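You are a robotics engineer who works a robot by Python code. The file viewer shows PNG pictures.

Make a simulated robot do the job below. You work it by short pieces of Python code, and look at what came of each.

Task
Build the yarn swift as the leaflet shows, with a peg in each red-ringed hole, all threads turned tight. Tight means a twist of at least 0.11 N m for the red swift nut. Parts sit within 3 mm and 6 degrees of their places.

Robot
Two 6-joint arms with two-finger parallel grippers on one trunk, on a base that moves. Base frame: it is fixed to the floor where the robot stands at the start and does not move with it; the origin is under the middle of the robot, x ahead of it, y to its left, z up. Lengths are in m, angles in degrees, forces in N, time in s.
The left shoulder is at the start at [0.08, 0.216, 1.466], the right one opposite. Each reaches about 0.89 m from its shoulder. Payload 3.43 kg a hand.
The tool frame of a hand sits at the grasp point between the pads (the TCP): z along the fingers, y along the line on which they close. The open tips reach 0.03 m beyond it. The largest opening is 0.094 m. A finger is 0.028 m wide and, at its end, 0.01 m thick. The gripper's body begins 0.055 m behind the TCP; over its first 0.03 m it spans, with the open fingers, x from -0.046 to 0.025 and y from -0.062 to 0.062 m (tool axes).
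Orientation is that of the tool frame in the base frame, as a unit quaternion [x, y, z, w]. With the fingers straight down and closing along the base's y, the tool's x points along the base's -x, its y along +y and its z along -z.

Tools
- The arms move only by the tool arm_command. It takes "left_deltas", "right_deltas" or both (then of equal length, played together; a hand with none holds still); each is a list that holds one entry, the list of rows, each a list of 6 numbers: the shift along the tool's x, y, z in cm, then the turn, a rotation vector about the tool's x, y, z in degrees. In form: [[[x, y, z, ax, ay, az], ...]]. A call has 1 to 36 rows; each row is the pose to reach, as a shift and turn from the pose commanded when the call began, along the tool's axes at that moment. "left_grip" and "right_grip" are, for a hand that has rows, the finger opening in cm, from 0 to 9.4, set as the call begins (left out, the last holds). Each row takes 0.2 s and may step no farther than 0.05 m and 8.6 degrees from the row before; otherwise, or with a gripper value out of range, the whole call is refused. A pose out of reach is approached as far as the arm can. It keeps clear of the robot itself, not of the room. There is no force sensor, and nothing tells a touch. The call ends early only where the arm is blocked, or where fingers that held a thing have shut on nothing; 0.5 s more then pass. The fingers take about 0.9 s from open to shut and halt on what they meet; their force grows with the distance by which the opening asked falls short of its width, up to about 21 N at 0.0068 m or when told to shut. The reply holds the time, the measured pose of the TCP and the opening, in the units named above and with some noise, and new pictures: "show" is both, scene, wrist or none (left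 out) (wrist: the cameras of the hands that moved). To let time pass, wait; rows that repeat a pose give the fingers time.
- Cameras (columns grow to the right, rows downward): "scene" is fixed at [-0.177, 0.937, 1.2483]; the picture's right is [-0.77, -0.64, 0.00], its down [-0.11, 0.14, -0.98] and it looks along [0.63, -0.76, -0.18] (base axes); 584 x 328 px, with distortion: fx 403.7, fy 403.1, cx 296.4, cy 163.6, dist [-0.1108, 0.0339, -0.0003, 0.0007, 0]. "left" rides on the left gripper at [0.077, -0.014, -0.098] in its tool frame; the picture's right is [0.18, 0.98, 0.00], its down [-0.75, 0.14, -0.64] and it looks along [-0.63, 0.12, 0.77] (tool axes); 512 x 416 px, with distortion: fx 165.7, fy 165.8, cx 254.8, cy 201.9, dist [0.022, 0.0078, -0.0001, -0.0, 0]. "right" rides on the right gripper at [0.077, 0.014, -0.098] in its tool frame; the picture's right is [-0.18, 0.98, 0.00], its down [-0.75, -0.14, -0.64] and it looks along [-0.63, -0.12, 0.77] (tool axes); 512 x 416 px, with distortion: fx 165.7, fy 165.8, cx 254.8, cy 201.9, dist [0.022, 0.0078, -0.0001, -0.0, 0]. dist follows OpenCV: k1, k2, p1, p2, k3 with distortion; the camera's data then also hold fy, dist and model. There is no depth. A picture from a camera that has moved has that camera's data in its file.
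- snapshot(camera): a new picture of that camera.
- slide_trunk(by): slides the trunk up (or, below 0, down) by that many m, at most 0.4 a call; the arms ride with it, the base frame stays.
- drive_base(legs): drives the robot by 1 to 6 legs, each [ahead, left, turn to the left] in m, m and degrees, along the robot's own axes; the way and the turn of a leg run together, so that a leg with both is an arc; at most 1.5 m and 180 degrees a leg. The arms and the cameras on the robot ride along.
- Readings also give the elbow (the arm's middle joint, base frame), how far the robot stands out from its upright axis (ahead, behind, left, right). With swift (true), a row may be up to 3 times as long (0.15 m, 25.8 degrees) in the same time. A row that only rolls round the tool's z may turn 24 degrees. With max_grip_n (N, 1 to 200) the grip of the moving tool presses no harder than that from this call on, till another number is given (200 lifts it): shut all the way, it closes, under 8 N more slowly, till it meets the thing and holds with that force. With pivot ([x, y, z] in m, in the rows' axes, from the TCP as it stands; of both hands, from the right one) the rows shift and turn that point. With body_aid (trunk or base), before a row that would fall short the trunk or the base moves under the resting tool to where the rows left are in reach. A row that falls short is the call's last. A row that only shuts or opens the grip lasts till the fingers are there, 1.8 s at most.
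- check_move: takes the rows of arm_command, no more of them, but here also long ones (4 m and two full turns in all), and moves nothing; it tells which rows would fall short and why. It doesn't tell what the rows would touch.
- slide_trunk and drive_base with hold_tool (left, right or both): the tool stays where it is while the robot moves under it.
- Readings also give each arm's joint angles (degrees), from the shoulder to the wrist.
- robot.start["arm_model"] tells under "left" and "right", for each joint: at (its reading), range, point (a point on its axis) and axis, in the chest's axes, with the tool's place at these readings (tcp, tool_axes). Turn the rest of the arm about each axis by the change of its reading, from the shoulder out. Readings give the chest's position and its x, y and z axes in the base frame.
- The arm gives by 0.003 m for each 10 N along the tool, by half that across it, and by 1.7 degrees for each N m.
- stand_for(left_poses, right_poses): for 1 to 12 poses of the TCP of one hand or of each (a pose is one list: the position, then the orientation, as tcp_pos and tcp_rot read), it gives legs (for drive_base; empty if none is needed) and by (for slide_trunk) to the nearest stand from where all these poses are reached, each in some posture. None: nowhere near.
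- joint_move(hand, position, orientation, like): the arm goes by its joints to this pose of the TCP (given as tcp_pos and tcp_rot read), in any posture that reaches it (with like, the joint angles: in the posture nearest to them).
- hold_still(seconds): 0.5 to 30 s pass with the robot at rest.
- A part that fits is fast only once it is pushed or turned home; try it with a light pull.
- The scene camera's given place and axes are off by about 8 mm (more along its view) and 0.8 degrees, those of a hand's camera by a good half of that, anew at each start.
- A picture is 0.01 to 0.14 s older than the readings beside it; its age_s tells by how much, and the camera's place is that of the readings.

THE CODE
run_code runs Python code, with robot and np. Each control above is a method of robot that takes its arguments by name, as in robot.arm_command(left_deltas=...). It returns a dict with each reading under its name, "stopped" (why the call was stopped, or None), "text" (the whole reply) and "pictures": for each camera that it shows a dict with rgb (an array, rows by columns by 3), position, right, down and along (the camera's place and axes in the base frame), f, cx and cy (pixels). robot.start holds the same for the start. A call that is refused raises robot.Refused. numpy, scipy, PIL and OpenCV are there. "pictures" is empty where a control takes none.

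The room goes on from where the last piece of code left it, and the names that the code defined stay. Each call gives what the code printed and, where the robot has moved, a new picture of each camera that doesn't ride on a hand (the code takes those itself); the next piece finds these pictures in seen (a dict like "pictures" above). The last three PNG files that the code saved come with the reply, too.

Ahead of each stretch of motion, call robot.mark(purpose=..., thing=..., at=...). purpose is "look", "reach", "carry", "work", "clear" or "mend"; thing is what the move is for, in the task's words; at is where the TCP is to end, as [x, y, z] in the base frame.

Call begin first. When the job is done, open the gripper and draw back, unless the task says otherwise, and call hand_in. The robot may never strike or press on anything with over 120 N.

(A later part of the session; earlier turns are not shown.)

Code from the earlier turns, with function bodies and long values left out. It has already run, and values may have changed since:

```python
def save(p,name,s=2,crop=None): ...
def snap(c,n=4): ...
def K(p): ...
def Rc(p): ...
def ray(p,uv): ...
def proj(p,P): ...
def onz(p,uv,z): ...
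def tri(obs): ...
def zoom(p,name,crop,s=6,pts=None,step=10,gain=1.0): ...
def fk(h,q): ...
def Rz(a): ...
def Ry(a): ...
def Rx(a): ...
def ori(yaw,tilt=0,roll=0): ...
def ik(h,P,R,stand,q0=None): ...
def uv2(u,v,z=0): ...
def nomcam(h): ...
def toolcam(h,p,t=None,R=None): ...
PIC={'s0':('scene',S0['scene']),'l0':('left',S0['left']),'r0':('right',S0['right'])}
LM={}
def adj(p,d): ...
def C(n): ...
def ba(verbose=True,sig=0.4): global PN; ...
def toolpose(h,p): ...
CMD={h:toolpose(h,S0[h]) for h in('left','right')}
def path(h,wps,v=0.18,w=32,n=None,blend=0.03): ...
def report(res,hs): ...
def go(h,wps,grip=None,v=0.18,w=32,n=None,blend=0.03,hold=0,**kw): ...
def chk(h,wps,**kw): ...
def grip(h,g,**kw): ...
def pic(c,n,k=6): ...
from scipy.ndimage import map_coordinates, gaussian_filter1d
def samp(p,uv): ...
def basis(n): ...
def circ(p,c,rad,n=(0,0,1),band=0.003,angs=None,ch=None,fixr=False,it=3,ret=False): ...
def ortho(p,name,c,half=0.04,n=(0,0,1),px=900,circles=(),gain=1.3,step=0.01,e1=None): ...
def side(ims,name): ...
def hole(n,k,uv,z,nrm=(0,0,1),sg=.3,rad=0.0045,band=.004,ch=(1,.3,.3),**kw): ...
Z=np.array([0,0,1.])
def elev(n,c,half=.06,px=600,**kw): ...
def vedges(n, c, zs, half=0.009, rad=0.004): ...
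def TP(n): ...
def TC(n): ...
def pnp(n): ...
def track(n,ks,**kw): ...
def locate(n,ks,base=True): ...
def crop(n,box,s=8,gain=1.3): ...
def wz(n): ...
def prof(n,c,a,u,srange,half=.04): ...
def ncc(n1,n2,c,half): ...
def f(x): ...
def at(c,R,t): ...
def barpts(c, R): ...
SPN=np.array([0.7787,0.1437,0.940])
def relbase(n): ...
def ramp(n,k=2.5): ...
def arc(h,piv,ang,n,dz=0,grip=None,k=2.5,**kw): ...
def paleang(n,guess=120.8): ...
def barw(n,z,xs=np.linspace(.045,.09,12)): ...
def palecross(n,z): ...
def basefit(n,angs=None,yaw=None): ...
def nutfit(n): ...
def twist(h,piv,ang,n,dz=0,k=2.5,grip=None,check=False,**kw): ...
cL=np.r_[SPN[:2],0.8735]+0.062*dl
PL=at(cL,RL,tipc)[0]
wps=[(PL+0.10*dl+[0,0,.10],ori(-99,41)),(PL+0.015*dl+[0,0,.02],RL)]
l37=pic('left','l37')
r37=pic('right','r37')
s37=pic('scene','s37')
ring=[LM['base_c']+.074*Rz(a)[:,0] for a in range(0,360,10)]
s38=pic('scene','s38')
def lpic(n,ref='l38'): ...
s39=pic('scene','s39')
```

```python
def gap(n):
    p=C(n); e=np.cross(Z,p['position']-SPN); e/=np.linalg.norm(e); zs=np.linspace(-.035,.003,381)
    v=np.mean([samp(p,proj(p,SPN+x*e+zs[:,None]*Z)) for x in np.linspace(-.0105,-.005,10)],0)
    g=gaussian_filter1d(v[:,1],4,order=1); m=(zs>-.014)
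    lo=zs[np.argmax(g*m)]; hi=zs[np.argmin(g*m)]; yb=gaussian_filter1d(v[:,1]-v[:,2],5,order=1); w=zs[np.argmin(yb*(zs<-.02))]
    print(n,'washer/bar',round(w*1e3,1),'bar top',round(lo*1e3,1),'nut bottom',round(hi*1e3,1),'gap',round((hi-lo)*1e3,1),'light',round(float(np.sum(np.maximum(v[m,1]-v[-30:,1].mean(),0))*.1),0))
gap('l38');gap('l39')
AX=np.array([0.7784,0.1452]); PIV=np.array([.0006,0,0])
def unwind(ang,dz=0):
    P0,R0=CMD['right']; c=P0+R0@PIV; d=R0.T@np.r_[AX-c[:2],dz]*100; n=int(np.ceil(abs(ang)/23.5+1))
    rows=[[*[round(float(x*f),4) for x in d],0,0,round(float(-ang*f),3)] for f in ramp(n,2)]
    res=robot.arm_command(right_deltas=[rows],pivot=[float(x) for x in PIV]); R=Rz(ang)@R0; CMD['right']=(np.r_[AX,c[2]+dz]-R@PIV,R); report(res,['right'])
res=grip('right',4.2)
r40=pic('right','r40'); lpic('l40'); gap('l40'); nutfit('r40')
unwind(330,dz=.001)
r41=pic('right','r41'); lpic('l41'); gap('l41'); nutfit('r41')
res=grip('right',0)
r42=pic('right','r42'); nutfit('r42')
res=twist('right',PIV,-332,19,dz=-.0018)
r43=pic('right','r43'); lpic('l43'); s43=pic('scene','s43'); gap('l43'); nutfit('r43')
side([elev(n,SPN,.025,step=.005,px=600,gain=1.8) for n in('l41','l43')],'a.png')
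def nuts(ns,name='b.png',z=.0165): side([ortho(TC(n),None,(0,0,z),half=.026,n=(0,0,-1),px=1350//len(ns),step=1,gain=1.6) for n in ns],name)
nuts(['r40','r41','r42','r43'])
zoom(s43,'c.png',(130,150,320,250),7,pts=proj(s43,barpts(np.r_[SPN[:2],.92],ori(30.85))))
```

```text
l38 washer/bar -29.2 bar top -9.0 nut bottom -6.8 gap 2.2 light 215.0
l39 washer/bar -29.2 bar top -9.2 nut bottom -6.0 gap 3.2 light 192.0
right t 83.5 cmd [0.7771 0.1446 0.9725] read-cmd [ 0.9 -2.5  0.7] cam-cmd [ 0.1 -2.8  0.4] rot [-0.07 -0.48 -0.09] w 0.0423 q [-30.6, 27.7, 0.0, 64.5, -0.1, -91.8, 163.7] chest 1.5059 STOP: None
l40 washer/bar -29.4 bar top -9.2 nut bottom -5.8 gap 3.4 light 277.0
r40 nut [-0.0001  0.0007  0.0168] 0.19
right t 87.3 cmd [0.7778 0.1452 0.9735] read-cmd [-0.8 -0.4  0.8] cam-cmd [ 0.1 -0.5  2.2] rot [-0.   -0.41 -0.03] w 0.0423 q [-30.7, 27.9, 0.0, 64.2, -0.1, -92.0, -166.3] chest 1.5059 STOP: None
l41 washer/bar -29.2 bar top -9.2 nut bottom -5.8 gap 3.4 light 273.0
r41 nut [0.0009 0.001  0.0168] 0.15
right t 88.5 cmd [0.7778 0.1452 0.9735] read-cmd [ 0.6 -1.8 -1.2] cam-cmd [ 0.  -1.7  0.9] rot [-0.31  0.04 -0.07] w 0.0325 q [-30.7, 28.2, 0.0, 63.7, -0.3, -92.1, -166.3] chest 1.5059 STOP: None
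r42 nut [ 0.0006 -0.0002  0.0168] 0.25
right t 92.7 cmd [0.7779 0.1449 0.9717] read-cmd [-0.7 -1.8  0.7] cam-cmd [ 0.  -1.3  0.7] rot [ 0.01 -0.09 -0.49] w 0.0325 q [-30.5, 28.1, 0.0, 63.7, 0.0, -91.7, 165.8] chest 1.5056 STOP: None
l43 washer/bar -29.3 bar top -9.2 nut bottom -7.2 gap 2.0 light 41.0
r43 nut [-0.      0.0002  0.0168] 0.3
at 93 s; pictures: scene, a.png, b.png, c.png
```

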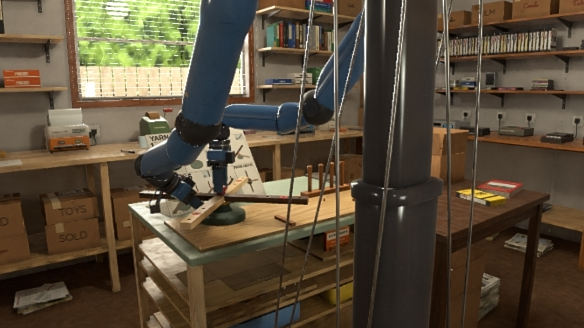

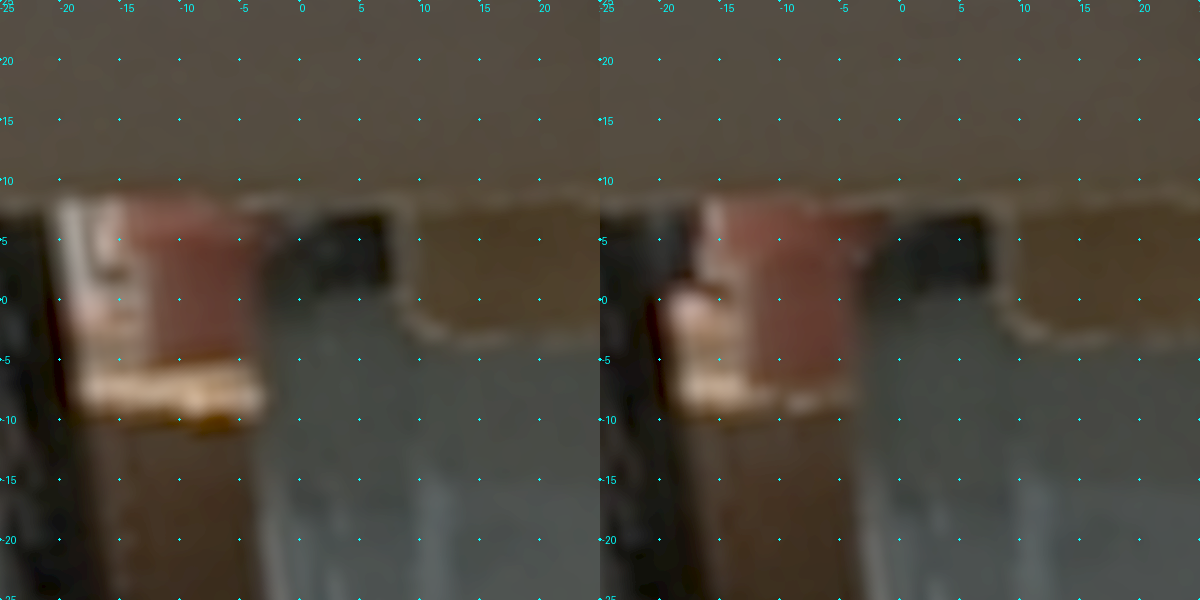

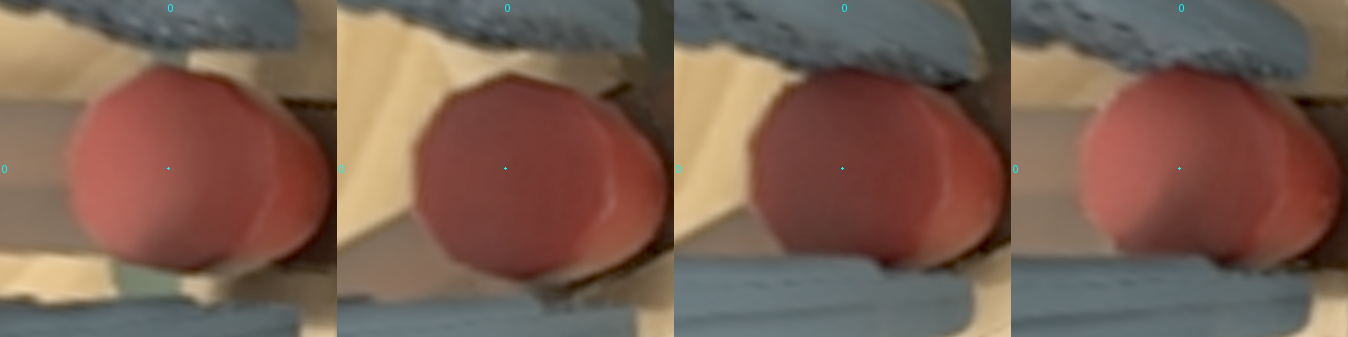

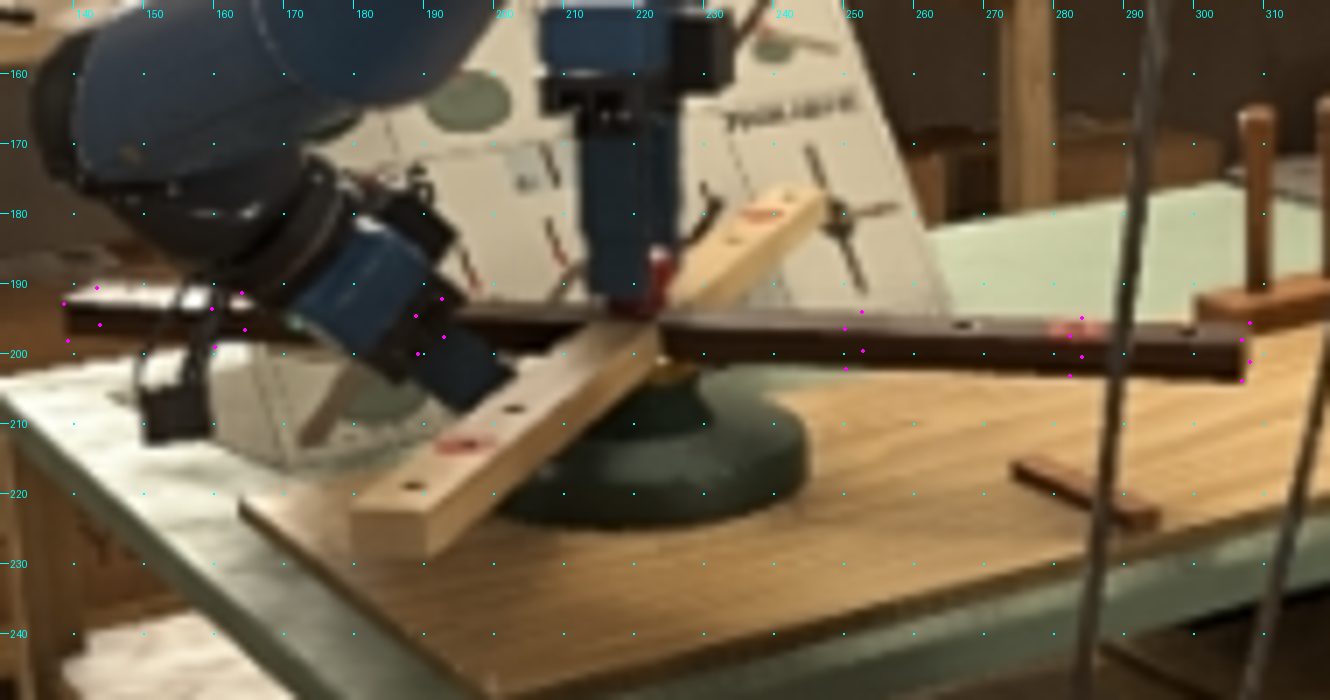

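```python
def phase(n):
    p=TC(n); c=circ(p,(0.0005,0,.0168),.0157,n=(0,0,-1),angs=range(115,245,3),band=.003,fixr=True)[0]; e1,e2,_=basis((0,0,-1)); rs=np.linspace(.0135,.018,91); A=np.arange(112,232,1.5); rr=[]
    for a in np.radians(A):
        v=samp(p,proj(p,c+rs[:,None]*(np.cos(a)*e1+np.sin(a)*e2))); g=np.linalg.norm(gaussian_filter1d(v,12,axis=0,order=1,mode='nearest'),axis=1); rr.append(rs[np.argmax(g)])
    rr=np.array(rr)*1e3; best=[]
    for ph in np.arange(0,36,.5):
        m=15.5/np.cos(np.radians((A-ph)%36-18)); M=np.c_[np.ones(len(A)),np.cos(np.radians(A)),np.sin(np.radians(A))]; w=np.ones(len(A))
        for _ in range(4): x=np.linalg.lstsq(M*w[:,None],(rr-m)*w,rcond=None)[0]; e=rr-m-M@x; w=1/np.sqrt(1+(e/.2)**2)
        best.append((np.mean(np.log1p((e/.2)**2)),ph))
    b=min(best); yaw=np.degrees(np.arctan2(*(TP(n)[1][[1,0],0]))); print(n,'facet phase in hand',b[1],'in room',round((b[1]+yaw)%36,1),'fit',round(b[0],2),round(max(best)[0],2))
for n in('r33','r35','r39','r40','r41','r42','r43'): phase(n)
AX=np.array([0.7784,0.1455])
res=grip('right',4.2)
unwind(332,dz=0)
res=grip('right',0)
r44=pic('right','r44'); nutfit('r44'); phase('r44')
res=twist('right',PIV,-332,20,dz=-.0018)
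r45=pic('right','r45'); lpic('l45'); s45=pic('scene','s45'); gap('l45'); nutfit('r45'); phase('r45')
side([elev(n,SPN,.025,step=.005,px=600,gain=1.8) for n in('l43','l45')],'a.png')
nuts(['r43','r44','r45'])
zoom(s45,'c.png',(130,150,320,250),7,pts=proj(s45,barpts(np.r_[SPN[:2],.92],ori(30.85))))
```

```text
r33 facet phase in hand 27.0 in room 27.5 fit 0.47 1.61
r35 facet phase in hand 30.0 in room 4.4 fit 1.09 1.69
r39 facet phase in hand 27.5 in room 23.9 fit 1.22 1.77
r40 facet phase in hand 3.0 in room 35.9 fit 1.05 1.33
r41 facet phase in hand 20.0 in room 23.0 fit 0.46 1.35
r42 facet phase in hand 20.0 in room 22.9 fit 0.75 1.51
r43 facet phase in hand 18.5 in room 13.0 fit 1.13 1.78
right t 94.3 cmd [0.7779 0.1449 0.9717] read-cmd [ 1.4 -0.9 -0.6] cam-cmd [-0.8 -0.7  1.1] rot [ 0.05 -0.2  -0.45] w 0.0415 q [-30.6, 28.1, 0.0, 63.5, 0.0, -91.5, 165.9] chest 1.5056 STOP: None
right t 97.9 cmd [0.7778 0.1455 0.9717] read-cmd [-0.6 -0.9  0.2] cam-cmd [-1.2 -0.7 -1.1] rot [-0.36 -0.18 -0.06] w 0.0415 q [-30.8, 28.1, 0.0, 63.4, -0.3, -91.6, -166.2] chest 1.5056 STOP: None
right t 99.3 cmd [0.7778 0.1455 0.9717] read-cmd [ 0.4 -1.5  0. ] cam-cmd [-0.9 -2.7 -0. ] rot [-0.33 -0.12 -0.1 ] w 0.0327 q [-30.8, 27.9, 0.0, 63.9, -0.3, -91.8, -166.2] chest 1.5057 STOP: None
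r44 nut [ 0.0009 -0.0002  0.0168] 0.25
r44 facet phase in hand 11.0 in room 13.9 fit 0.57 1.63
right t 103.7 cmd [0.7779 0.1452 0.9699] read-cmd [-0.4 -2.5  0.4] cam-cmd [-1.5 -1.6  1.8] rot [-0.38 -0.15 -0.48] w 0.0327 q [-30.7, 28.1, 0.0, 63.3, -0.4, -91.5, 166.0] chest 1.5061 STOP: None
l45 washer/bar -29.2 bar top 2.0 nut bottom -7.7 gap -9.7 light 8.0
r45 nut [ 0.0001 -0.0003  0.0168] 0.27
r45 facet phase in hand 14.5 in room 9.0 fit 1.02 1.93
at 104 s; pictures: scene, a.png, b.png, c.png
```

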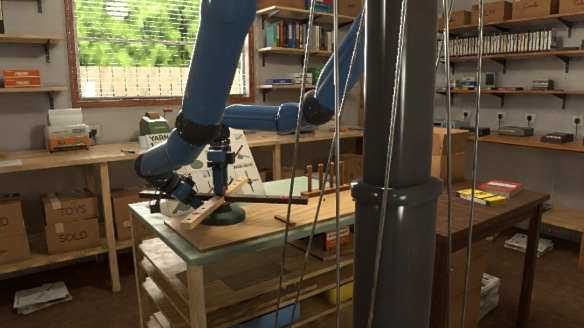

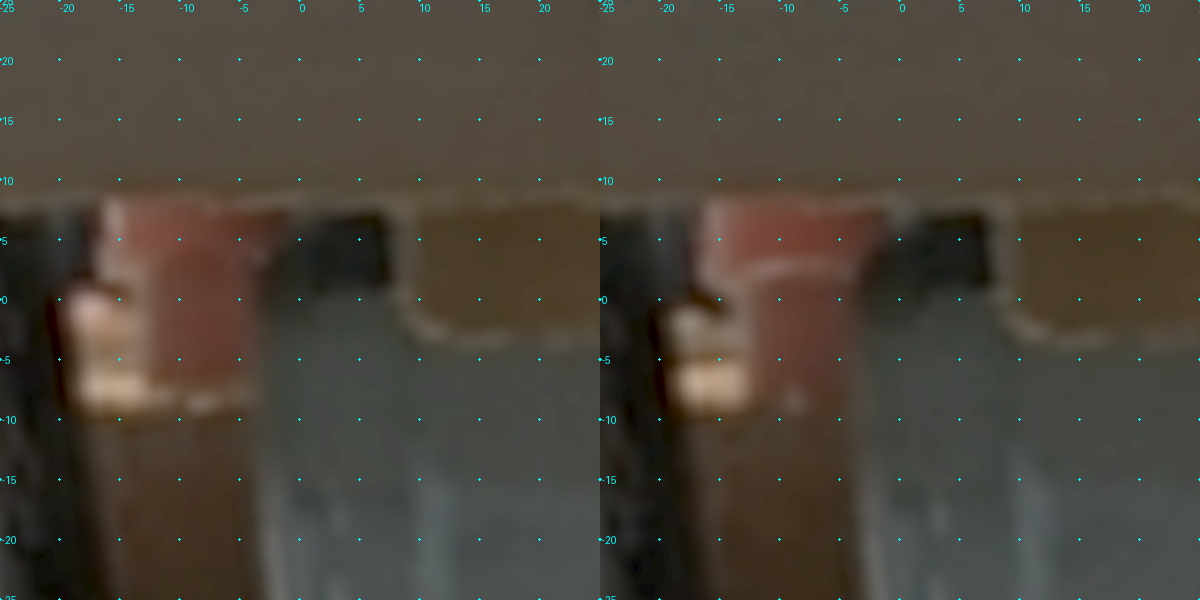

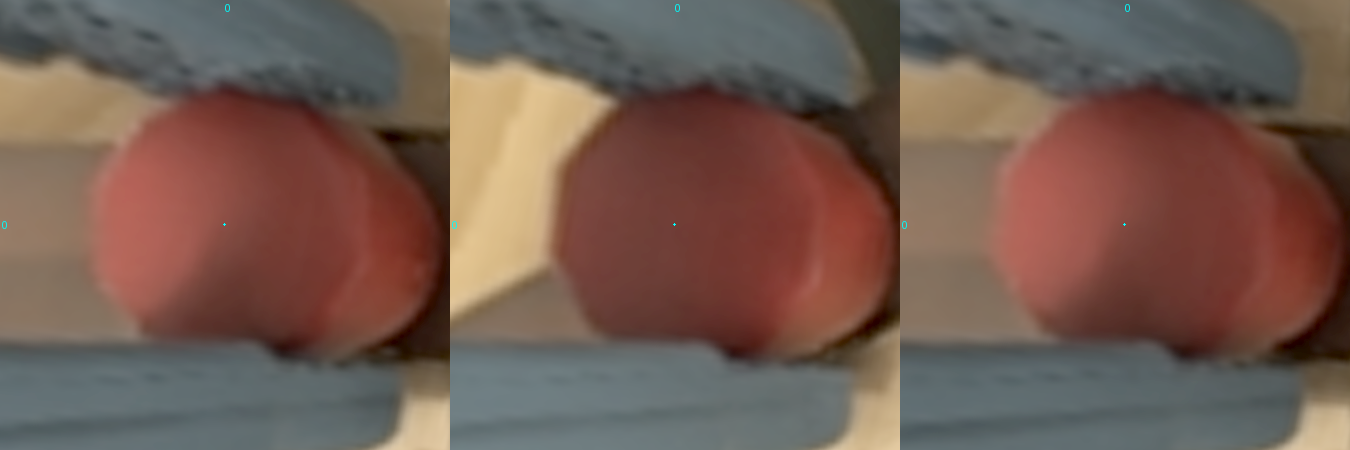

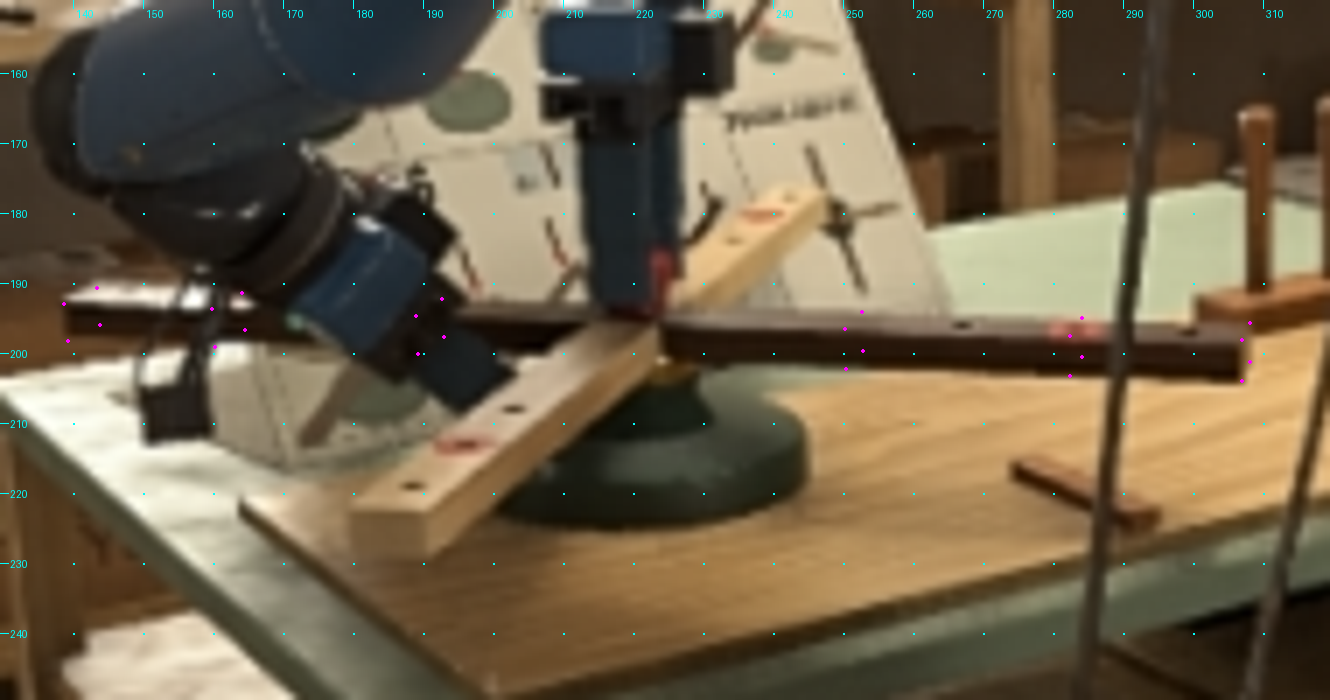

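```python
res=grip('right',4.2)
unwind(330,dz=0)
res=grip('right',0)
r46=pic('right','r46'); lpic('l46'); nutfit('r46'); phase('r46'); relbase('r46')
res=twist('right',PIV,-90,7,dz=-.0004,k=2)
r47=pic('right','r47'); lpic('l47'); s47=pic('scene','s47'); nutfit('r47'); phase('r47'); relbase('r47')
side([elev(n,SPN,.025,step=.005,px=600,gain=1.8) for n in('l46','l47')],'a.png')
nuts(['r45','r46','r47'])
zoom(s47,'c.png',(130,150,320,250),7,pts=proj(s47,barpts(np.r_[SPN[:2],.92],ori(30.85))))
```

```text
right t 104.7 cmd [0.7779 0.1452 0.9699] read-cmd [-0.3 -1.2 -0.7] cam-cmd [ 0.5 -0.1 -1.5] rot [ 0.02  0.06 -0.43] w 0.0416 q [-30.6, 28.2, 0.0, 62.9, 0.1, -91.3, 165.9] chest 1.5058 STOP: None
right t 108.5 cmd [0.7778 0.1455 0.9699] read-cmd [-0.  -1.1 -0.4] cam-cmd [ 0.5 -0.7 -0. ] rot [ 0.06 -0.1   0.07] w 0.0416 q [-30.6, 28.0, 0.0, 63.2, 0.1, -91.2, -164.5] chest 1.5058 STOP: None
right t 110.2 cmd [0.7778 0.1455 0.9699] read-cmd [-0.9 -1.9  0. ] cam-cmd [ 0.9 -1.4 -0.3] rot [-0.09 -0.4  -0.29] w 0.0328 q [-30.7, 27.8, 0.0, 63.6, -0.1, -91.1, -164.2] chest 1.5058 STOP: None
r46 nut [-0.0008 -0.0003  0.0168] 0.15
r46 facet phase in hand 6.5 in room 7.2 fit 0.58 1.52
r46 TCP by base [0.7747 0.1436 0.9669] (np.float64(253.69), np.float64(146.75)) 0.31
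right t 112.0 cmd [0.7784 0.1461 0.9695] read-cmd [ 1.1 -3.1 -0.3] cam-cmd [-1.7 -1.6  0.4] rot [-0.25 -0.09 -0.28] w 0.0328 q [-30.8, 28.2, 0.0, 62.9, -0.2, -91.1, -74.0] chest 1.5058 STOP: None
r47 nut [-0.0013 -0.0006  0.0168] 0.28
r47 facet phase in hand 32.5 in room 15.2 fit 1.18 1.49
r47 TCP by base [0.7781 0.1441 0.9692] (np.float64(253.9), np.float64(148.27)) 0.07
at 112 s; pictures: scene, a.png, b.png, c.png
```

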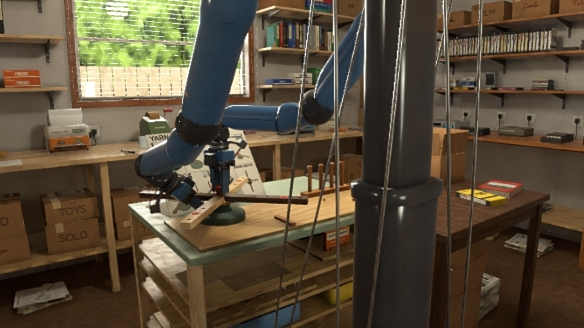

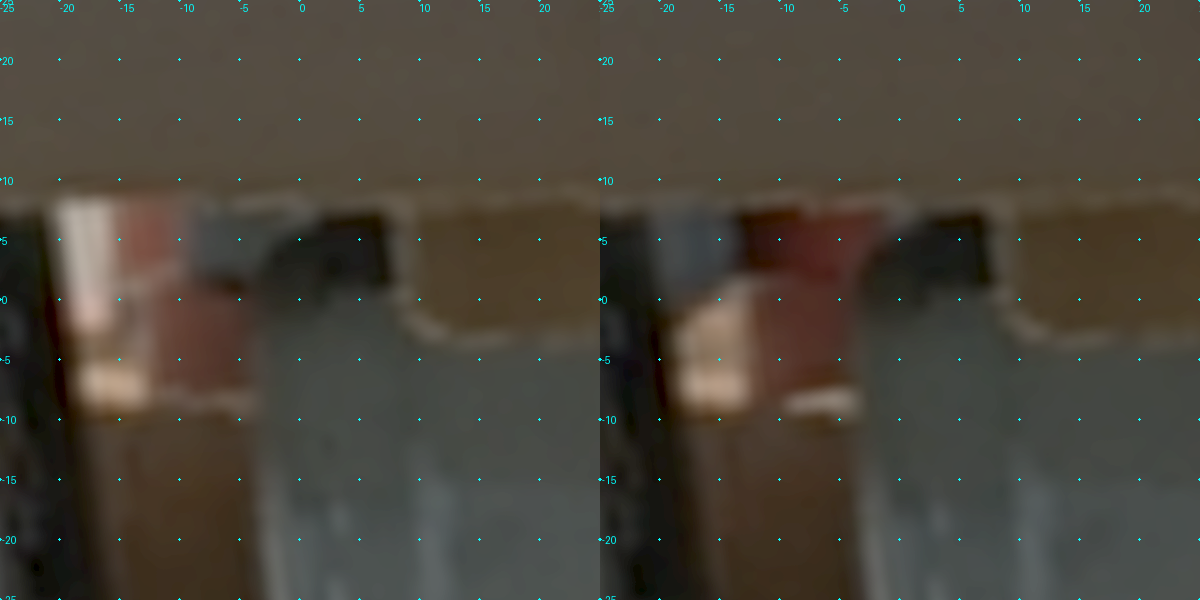

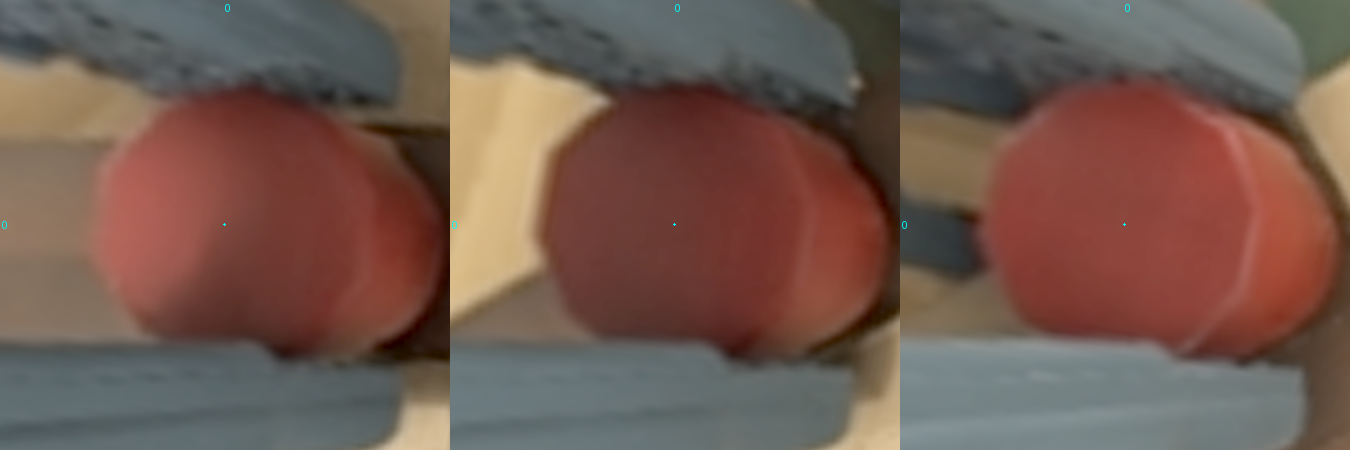

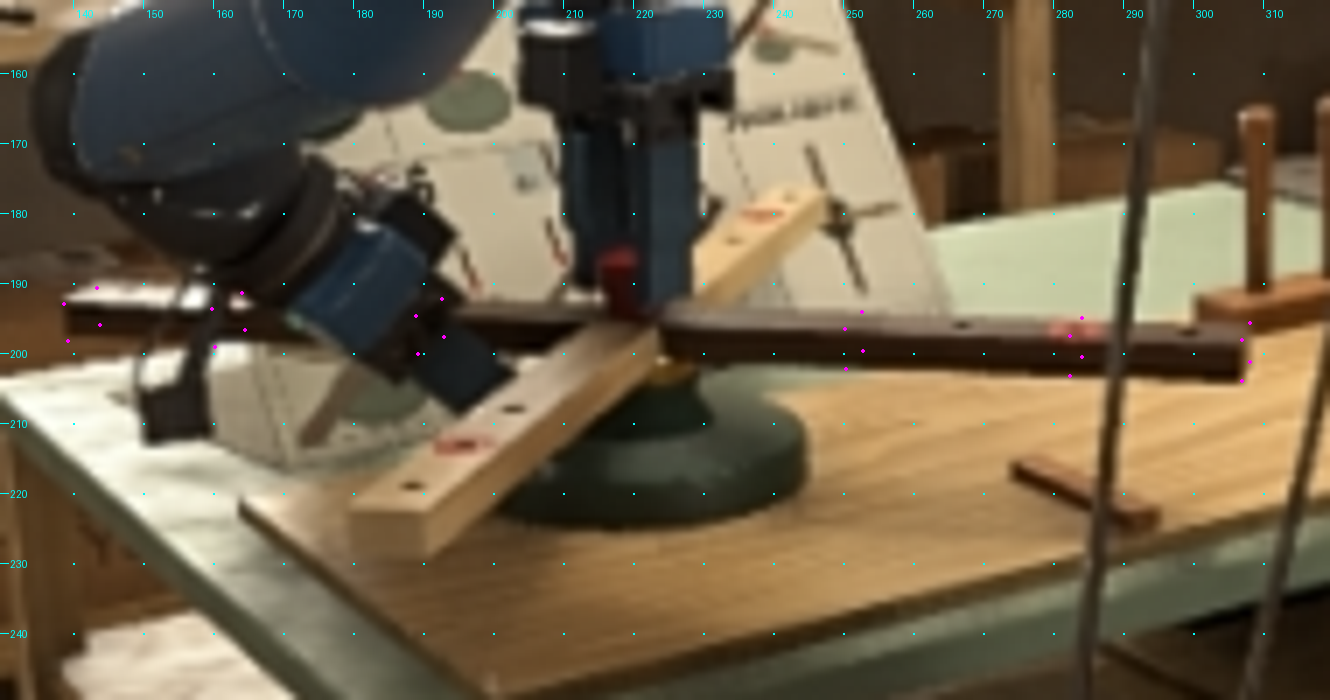

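```python
res=twist('right',(0,0,0),-90,7,dz=-.0003,k=2)
r48=pic('right','r48'); lpic('l48'); s48=pic('scene','s48'); nutfit('r48'); phase('r48'); relbase('r48')
side([elev(n,SPN,.025,step=.005,px=600,gain=1.8) for n in('l46','l48')],'a.png')
nuts(['r46','r47','r48'])
zoom(s48,'c.png',(130,150,320,250),7,pts=proj(s48,barpts(np.r_[SPN[:2],.92],ori(30.85))))
```

```text
right t 113.7 cmd [0.7784 0.1461 0.9692] read-cmd [ 0.  -2.8  0. ] cam-cmd [ 0.9 -2.4  0.6] rot [-0.27 -0.37 -0.45] w 0.0328 q [-30.8, 28.1, 0.0, 63.0, -0.4, -90.9, 16.0] chest 1.5055 STOP: None
r48 nut [-0.0008 -0.0002  0.0168] 0.15
r48 facet phase in hand 3.5 in room 4.1 fit 0.87 1.52
r48 TCP by base [0.7806 0.1407 0.9621] (np.float64(256.3), np.float64(148.17)) 0.18
at 114 s; pictures: scene, a.png, b.png, c.png
```

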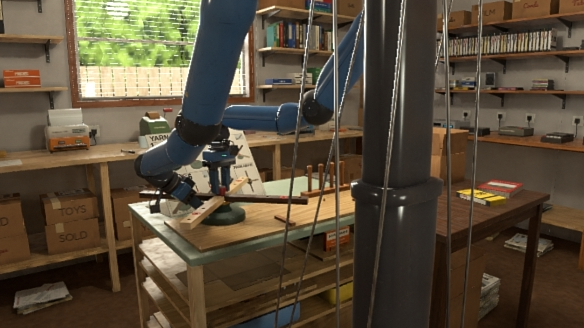

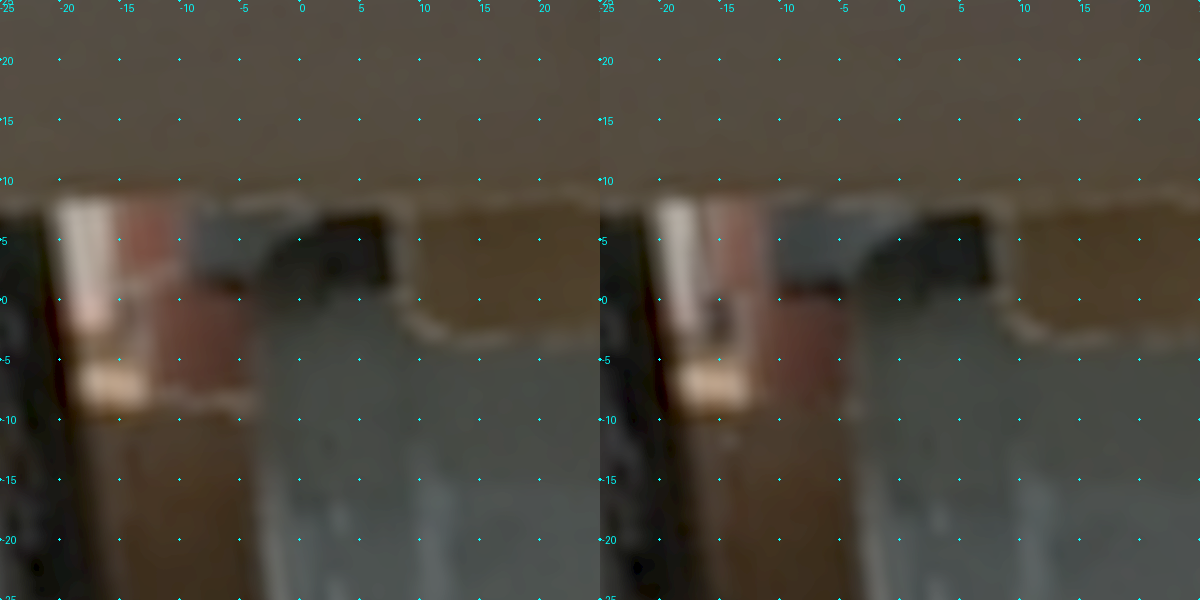

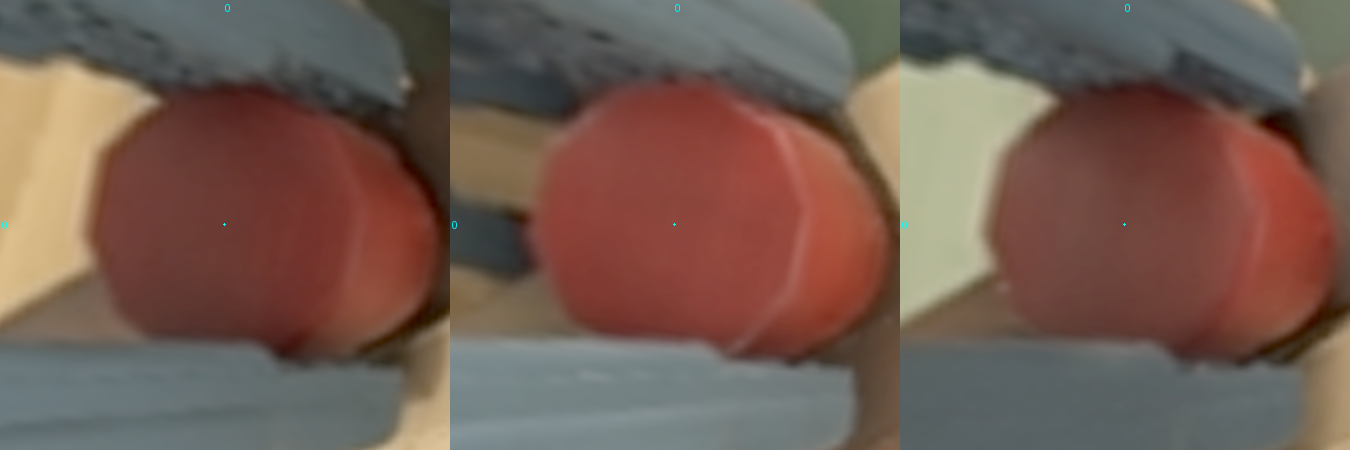

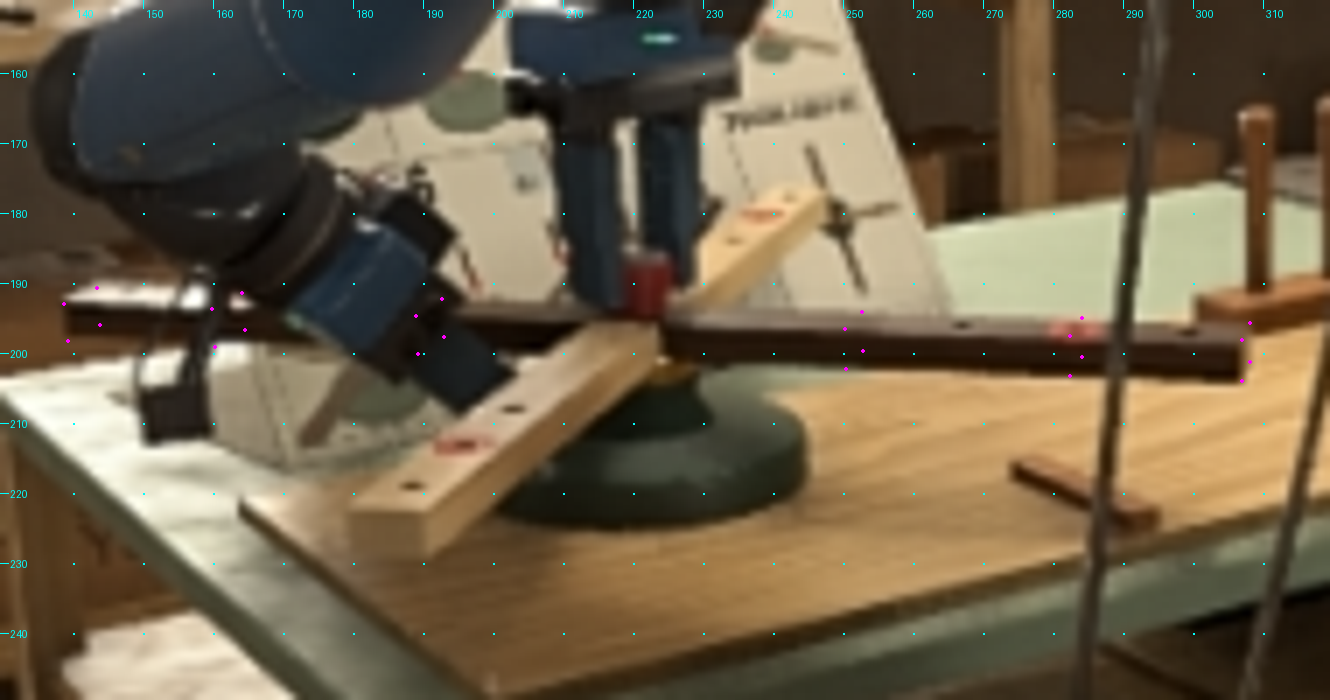

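```python
res=twist('right',(0,0,0),-90,8,dz=-.0003,k=2)
r49=pic('right','r49'); lpic('l49'); s49=pic('scene','s49'); nutfit('r49'); phase('r49'); relbase('r49')
side([elev(n,SPN,.025,step=.005,px=600,gain=1.8) for n in('l47','l49')],'a.png')
nuts(['r47','r48','r49'])
zoom(s49,'c.png',(130,150,320,250),7,pts=proj(s49,barpts(np.r_[SPN[:2],.92],ori(30.85))))
```

```text
right t 115.8 cmd [0.7784 0.1461 0.9689] read-cmd [ 0.1 -0.2 -0.4] cam-cmd [ 0.1 -0.5  1. ] rot [-0.06 -0.15 -0.01] w 0.0328 q [-30.8, 28.1, 0.0, 63.0, -0.1, -91.0, 105.7] chest 1.5059 STOP: None
r49 nut [-0.0033 -0.0004  0.0168] 0.23
r49 facet phase in hand 7.5 in room 26.5 fit 0.49 1.51
r49 TCP by base [0.7789 0.1457 0.9699] (np.float64(253.88), np.float64(150.1)) 0.27
at 116 s; pictures: scene, a.png, b.png, c.png
```

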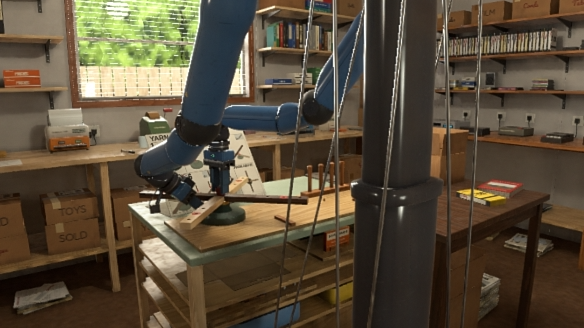

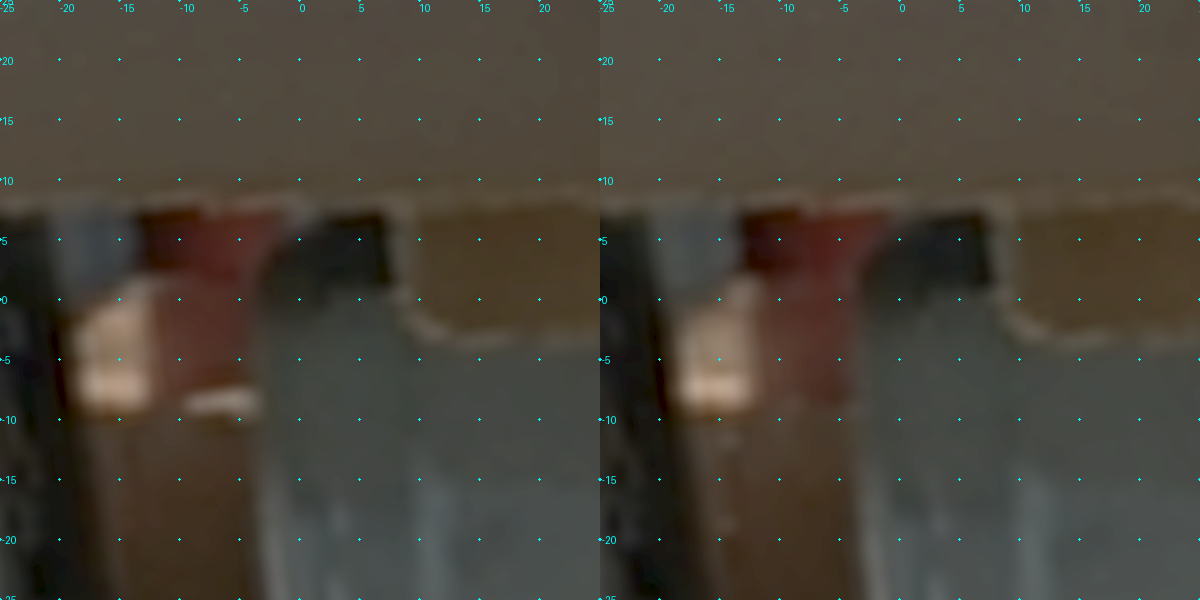

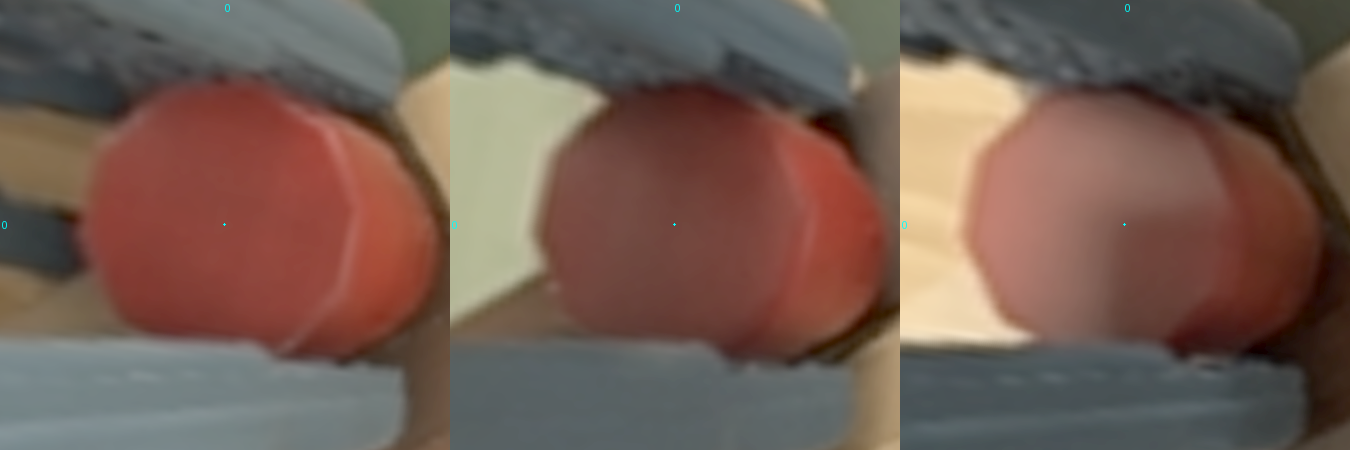

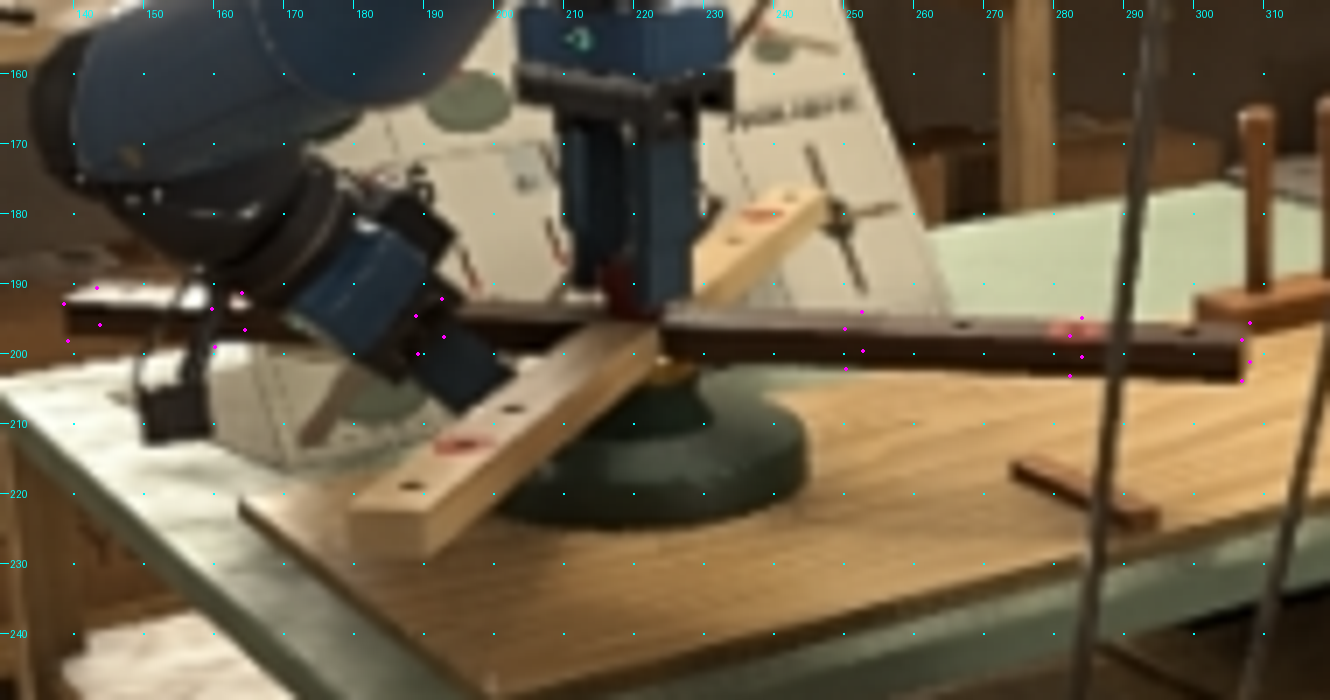

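```python
res=twist('right',(-.001,0,0),-18,4,k=1.5)
r50=pic('right','r50'); lpic('l50'); s50=pic('scene','s50'); nutfit('r50'); phase('r50'); relbase('r50')
nuts(['r49','r50'])
side([ortho(C(n),None,np.r_[SPN[:2],.953],half=.03,px=600,step=1,gain=1.4) for n in('r49','r50')],'a.png')
side([crop(n,(170,100,340,240),4,2) for n in('l38','l50')],'c.png')
```

```text
right t 116.9 cmd [0.7787 0.1461 0.9689] read-cmd [ 0.8 -2.4  0.3] cam-cmd [-1.  -1.9  0.9] rot [0.07 0.01 0.  ] w 0.0328 q [-30.6, 28.2, 0.0, 62.8, 0.0, -91.0, 123.4] chest 1.5059 STOP: None
r50 nut [-0.0023 -0.0005  0.0168] 0.15
r50 facet phase in hand 24.5 in room 25.5 fit 0.48 1.36
r50 TCP by base [0.7791 0.1447 0.9696] (np.float64(254.2), np.float64(149.63)) 0.15
at 117 s; pictures: scene, b.png, a.png, c.png
```

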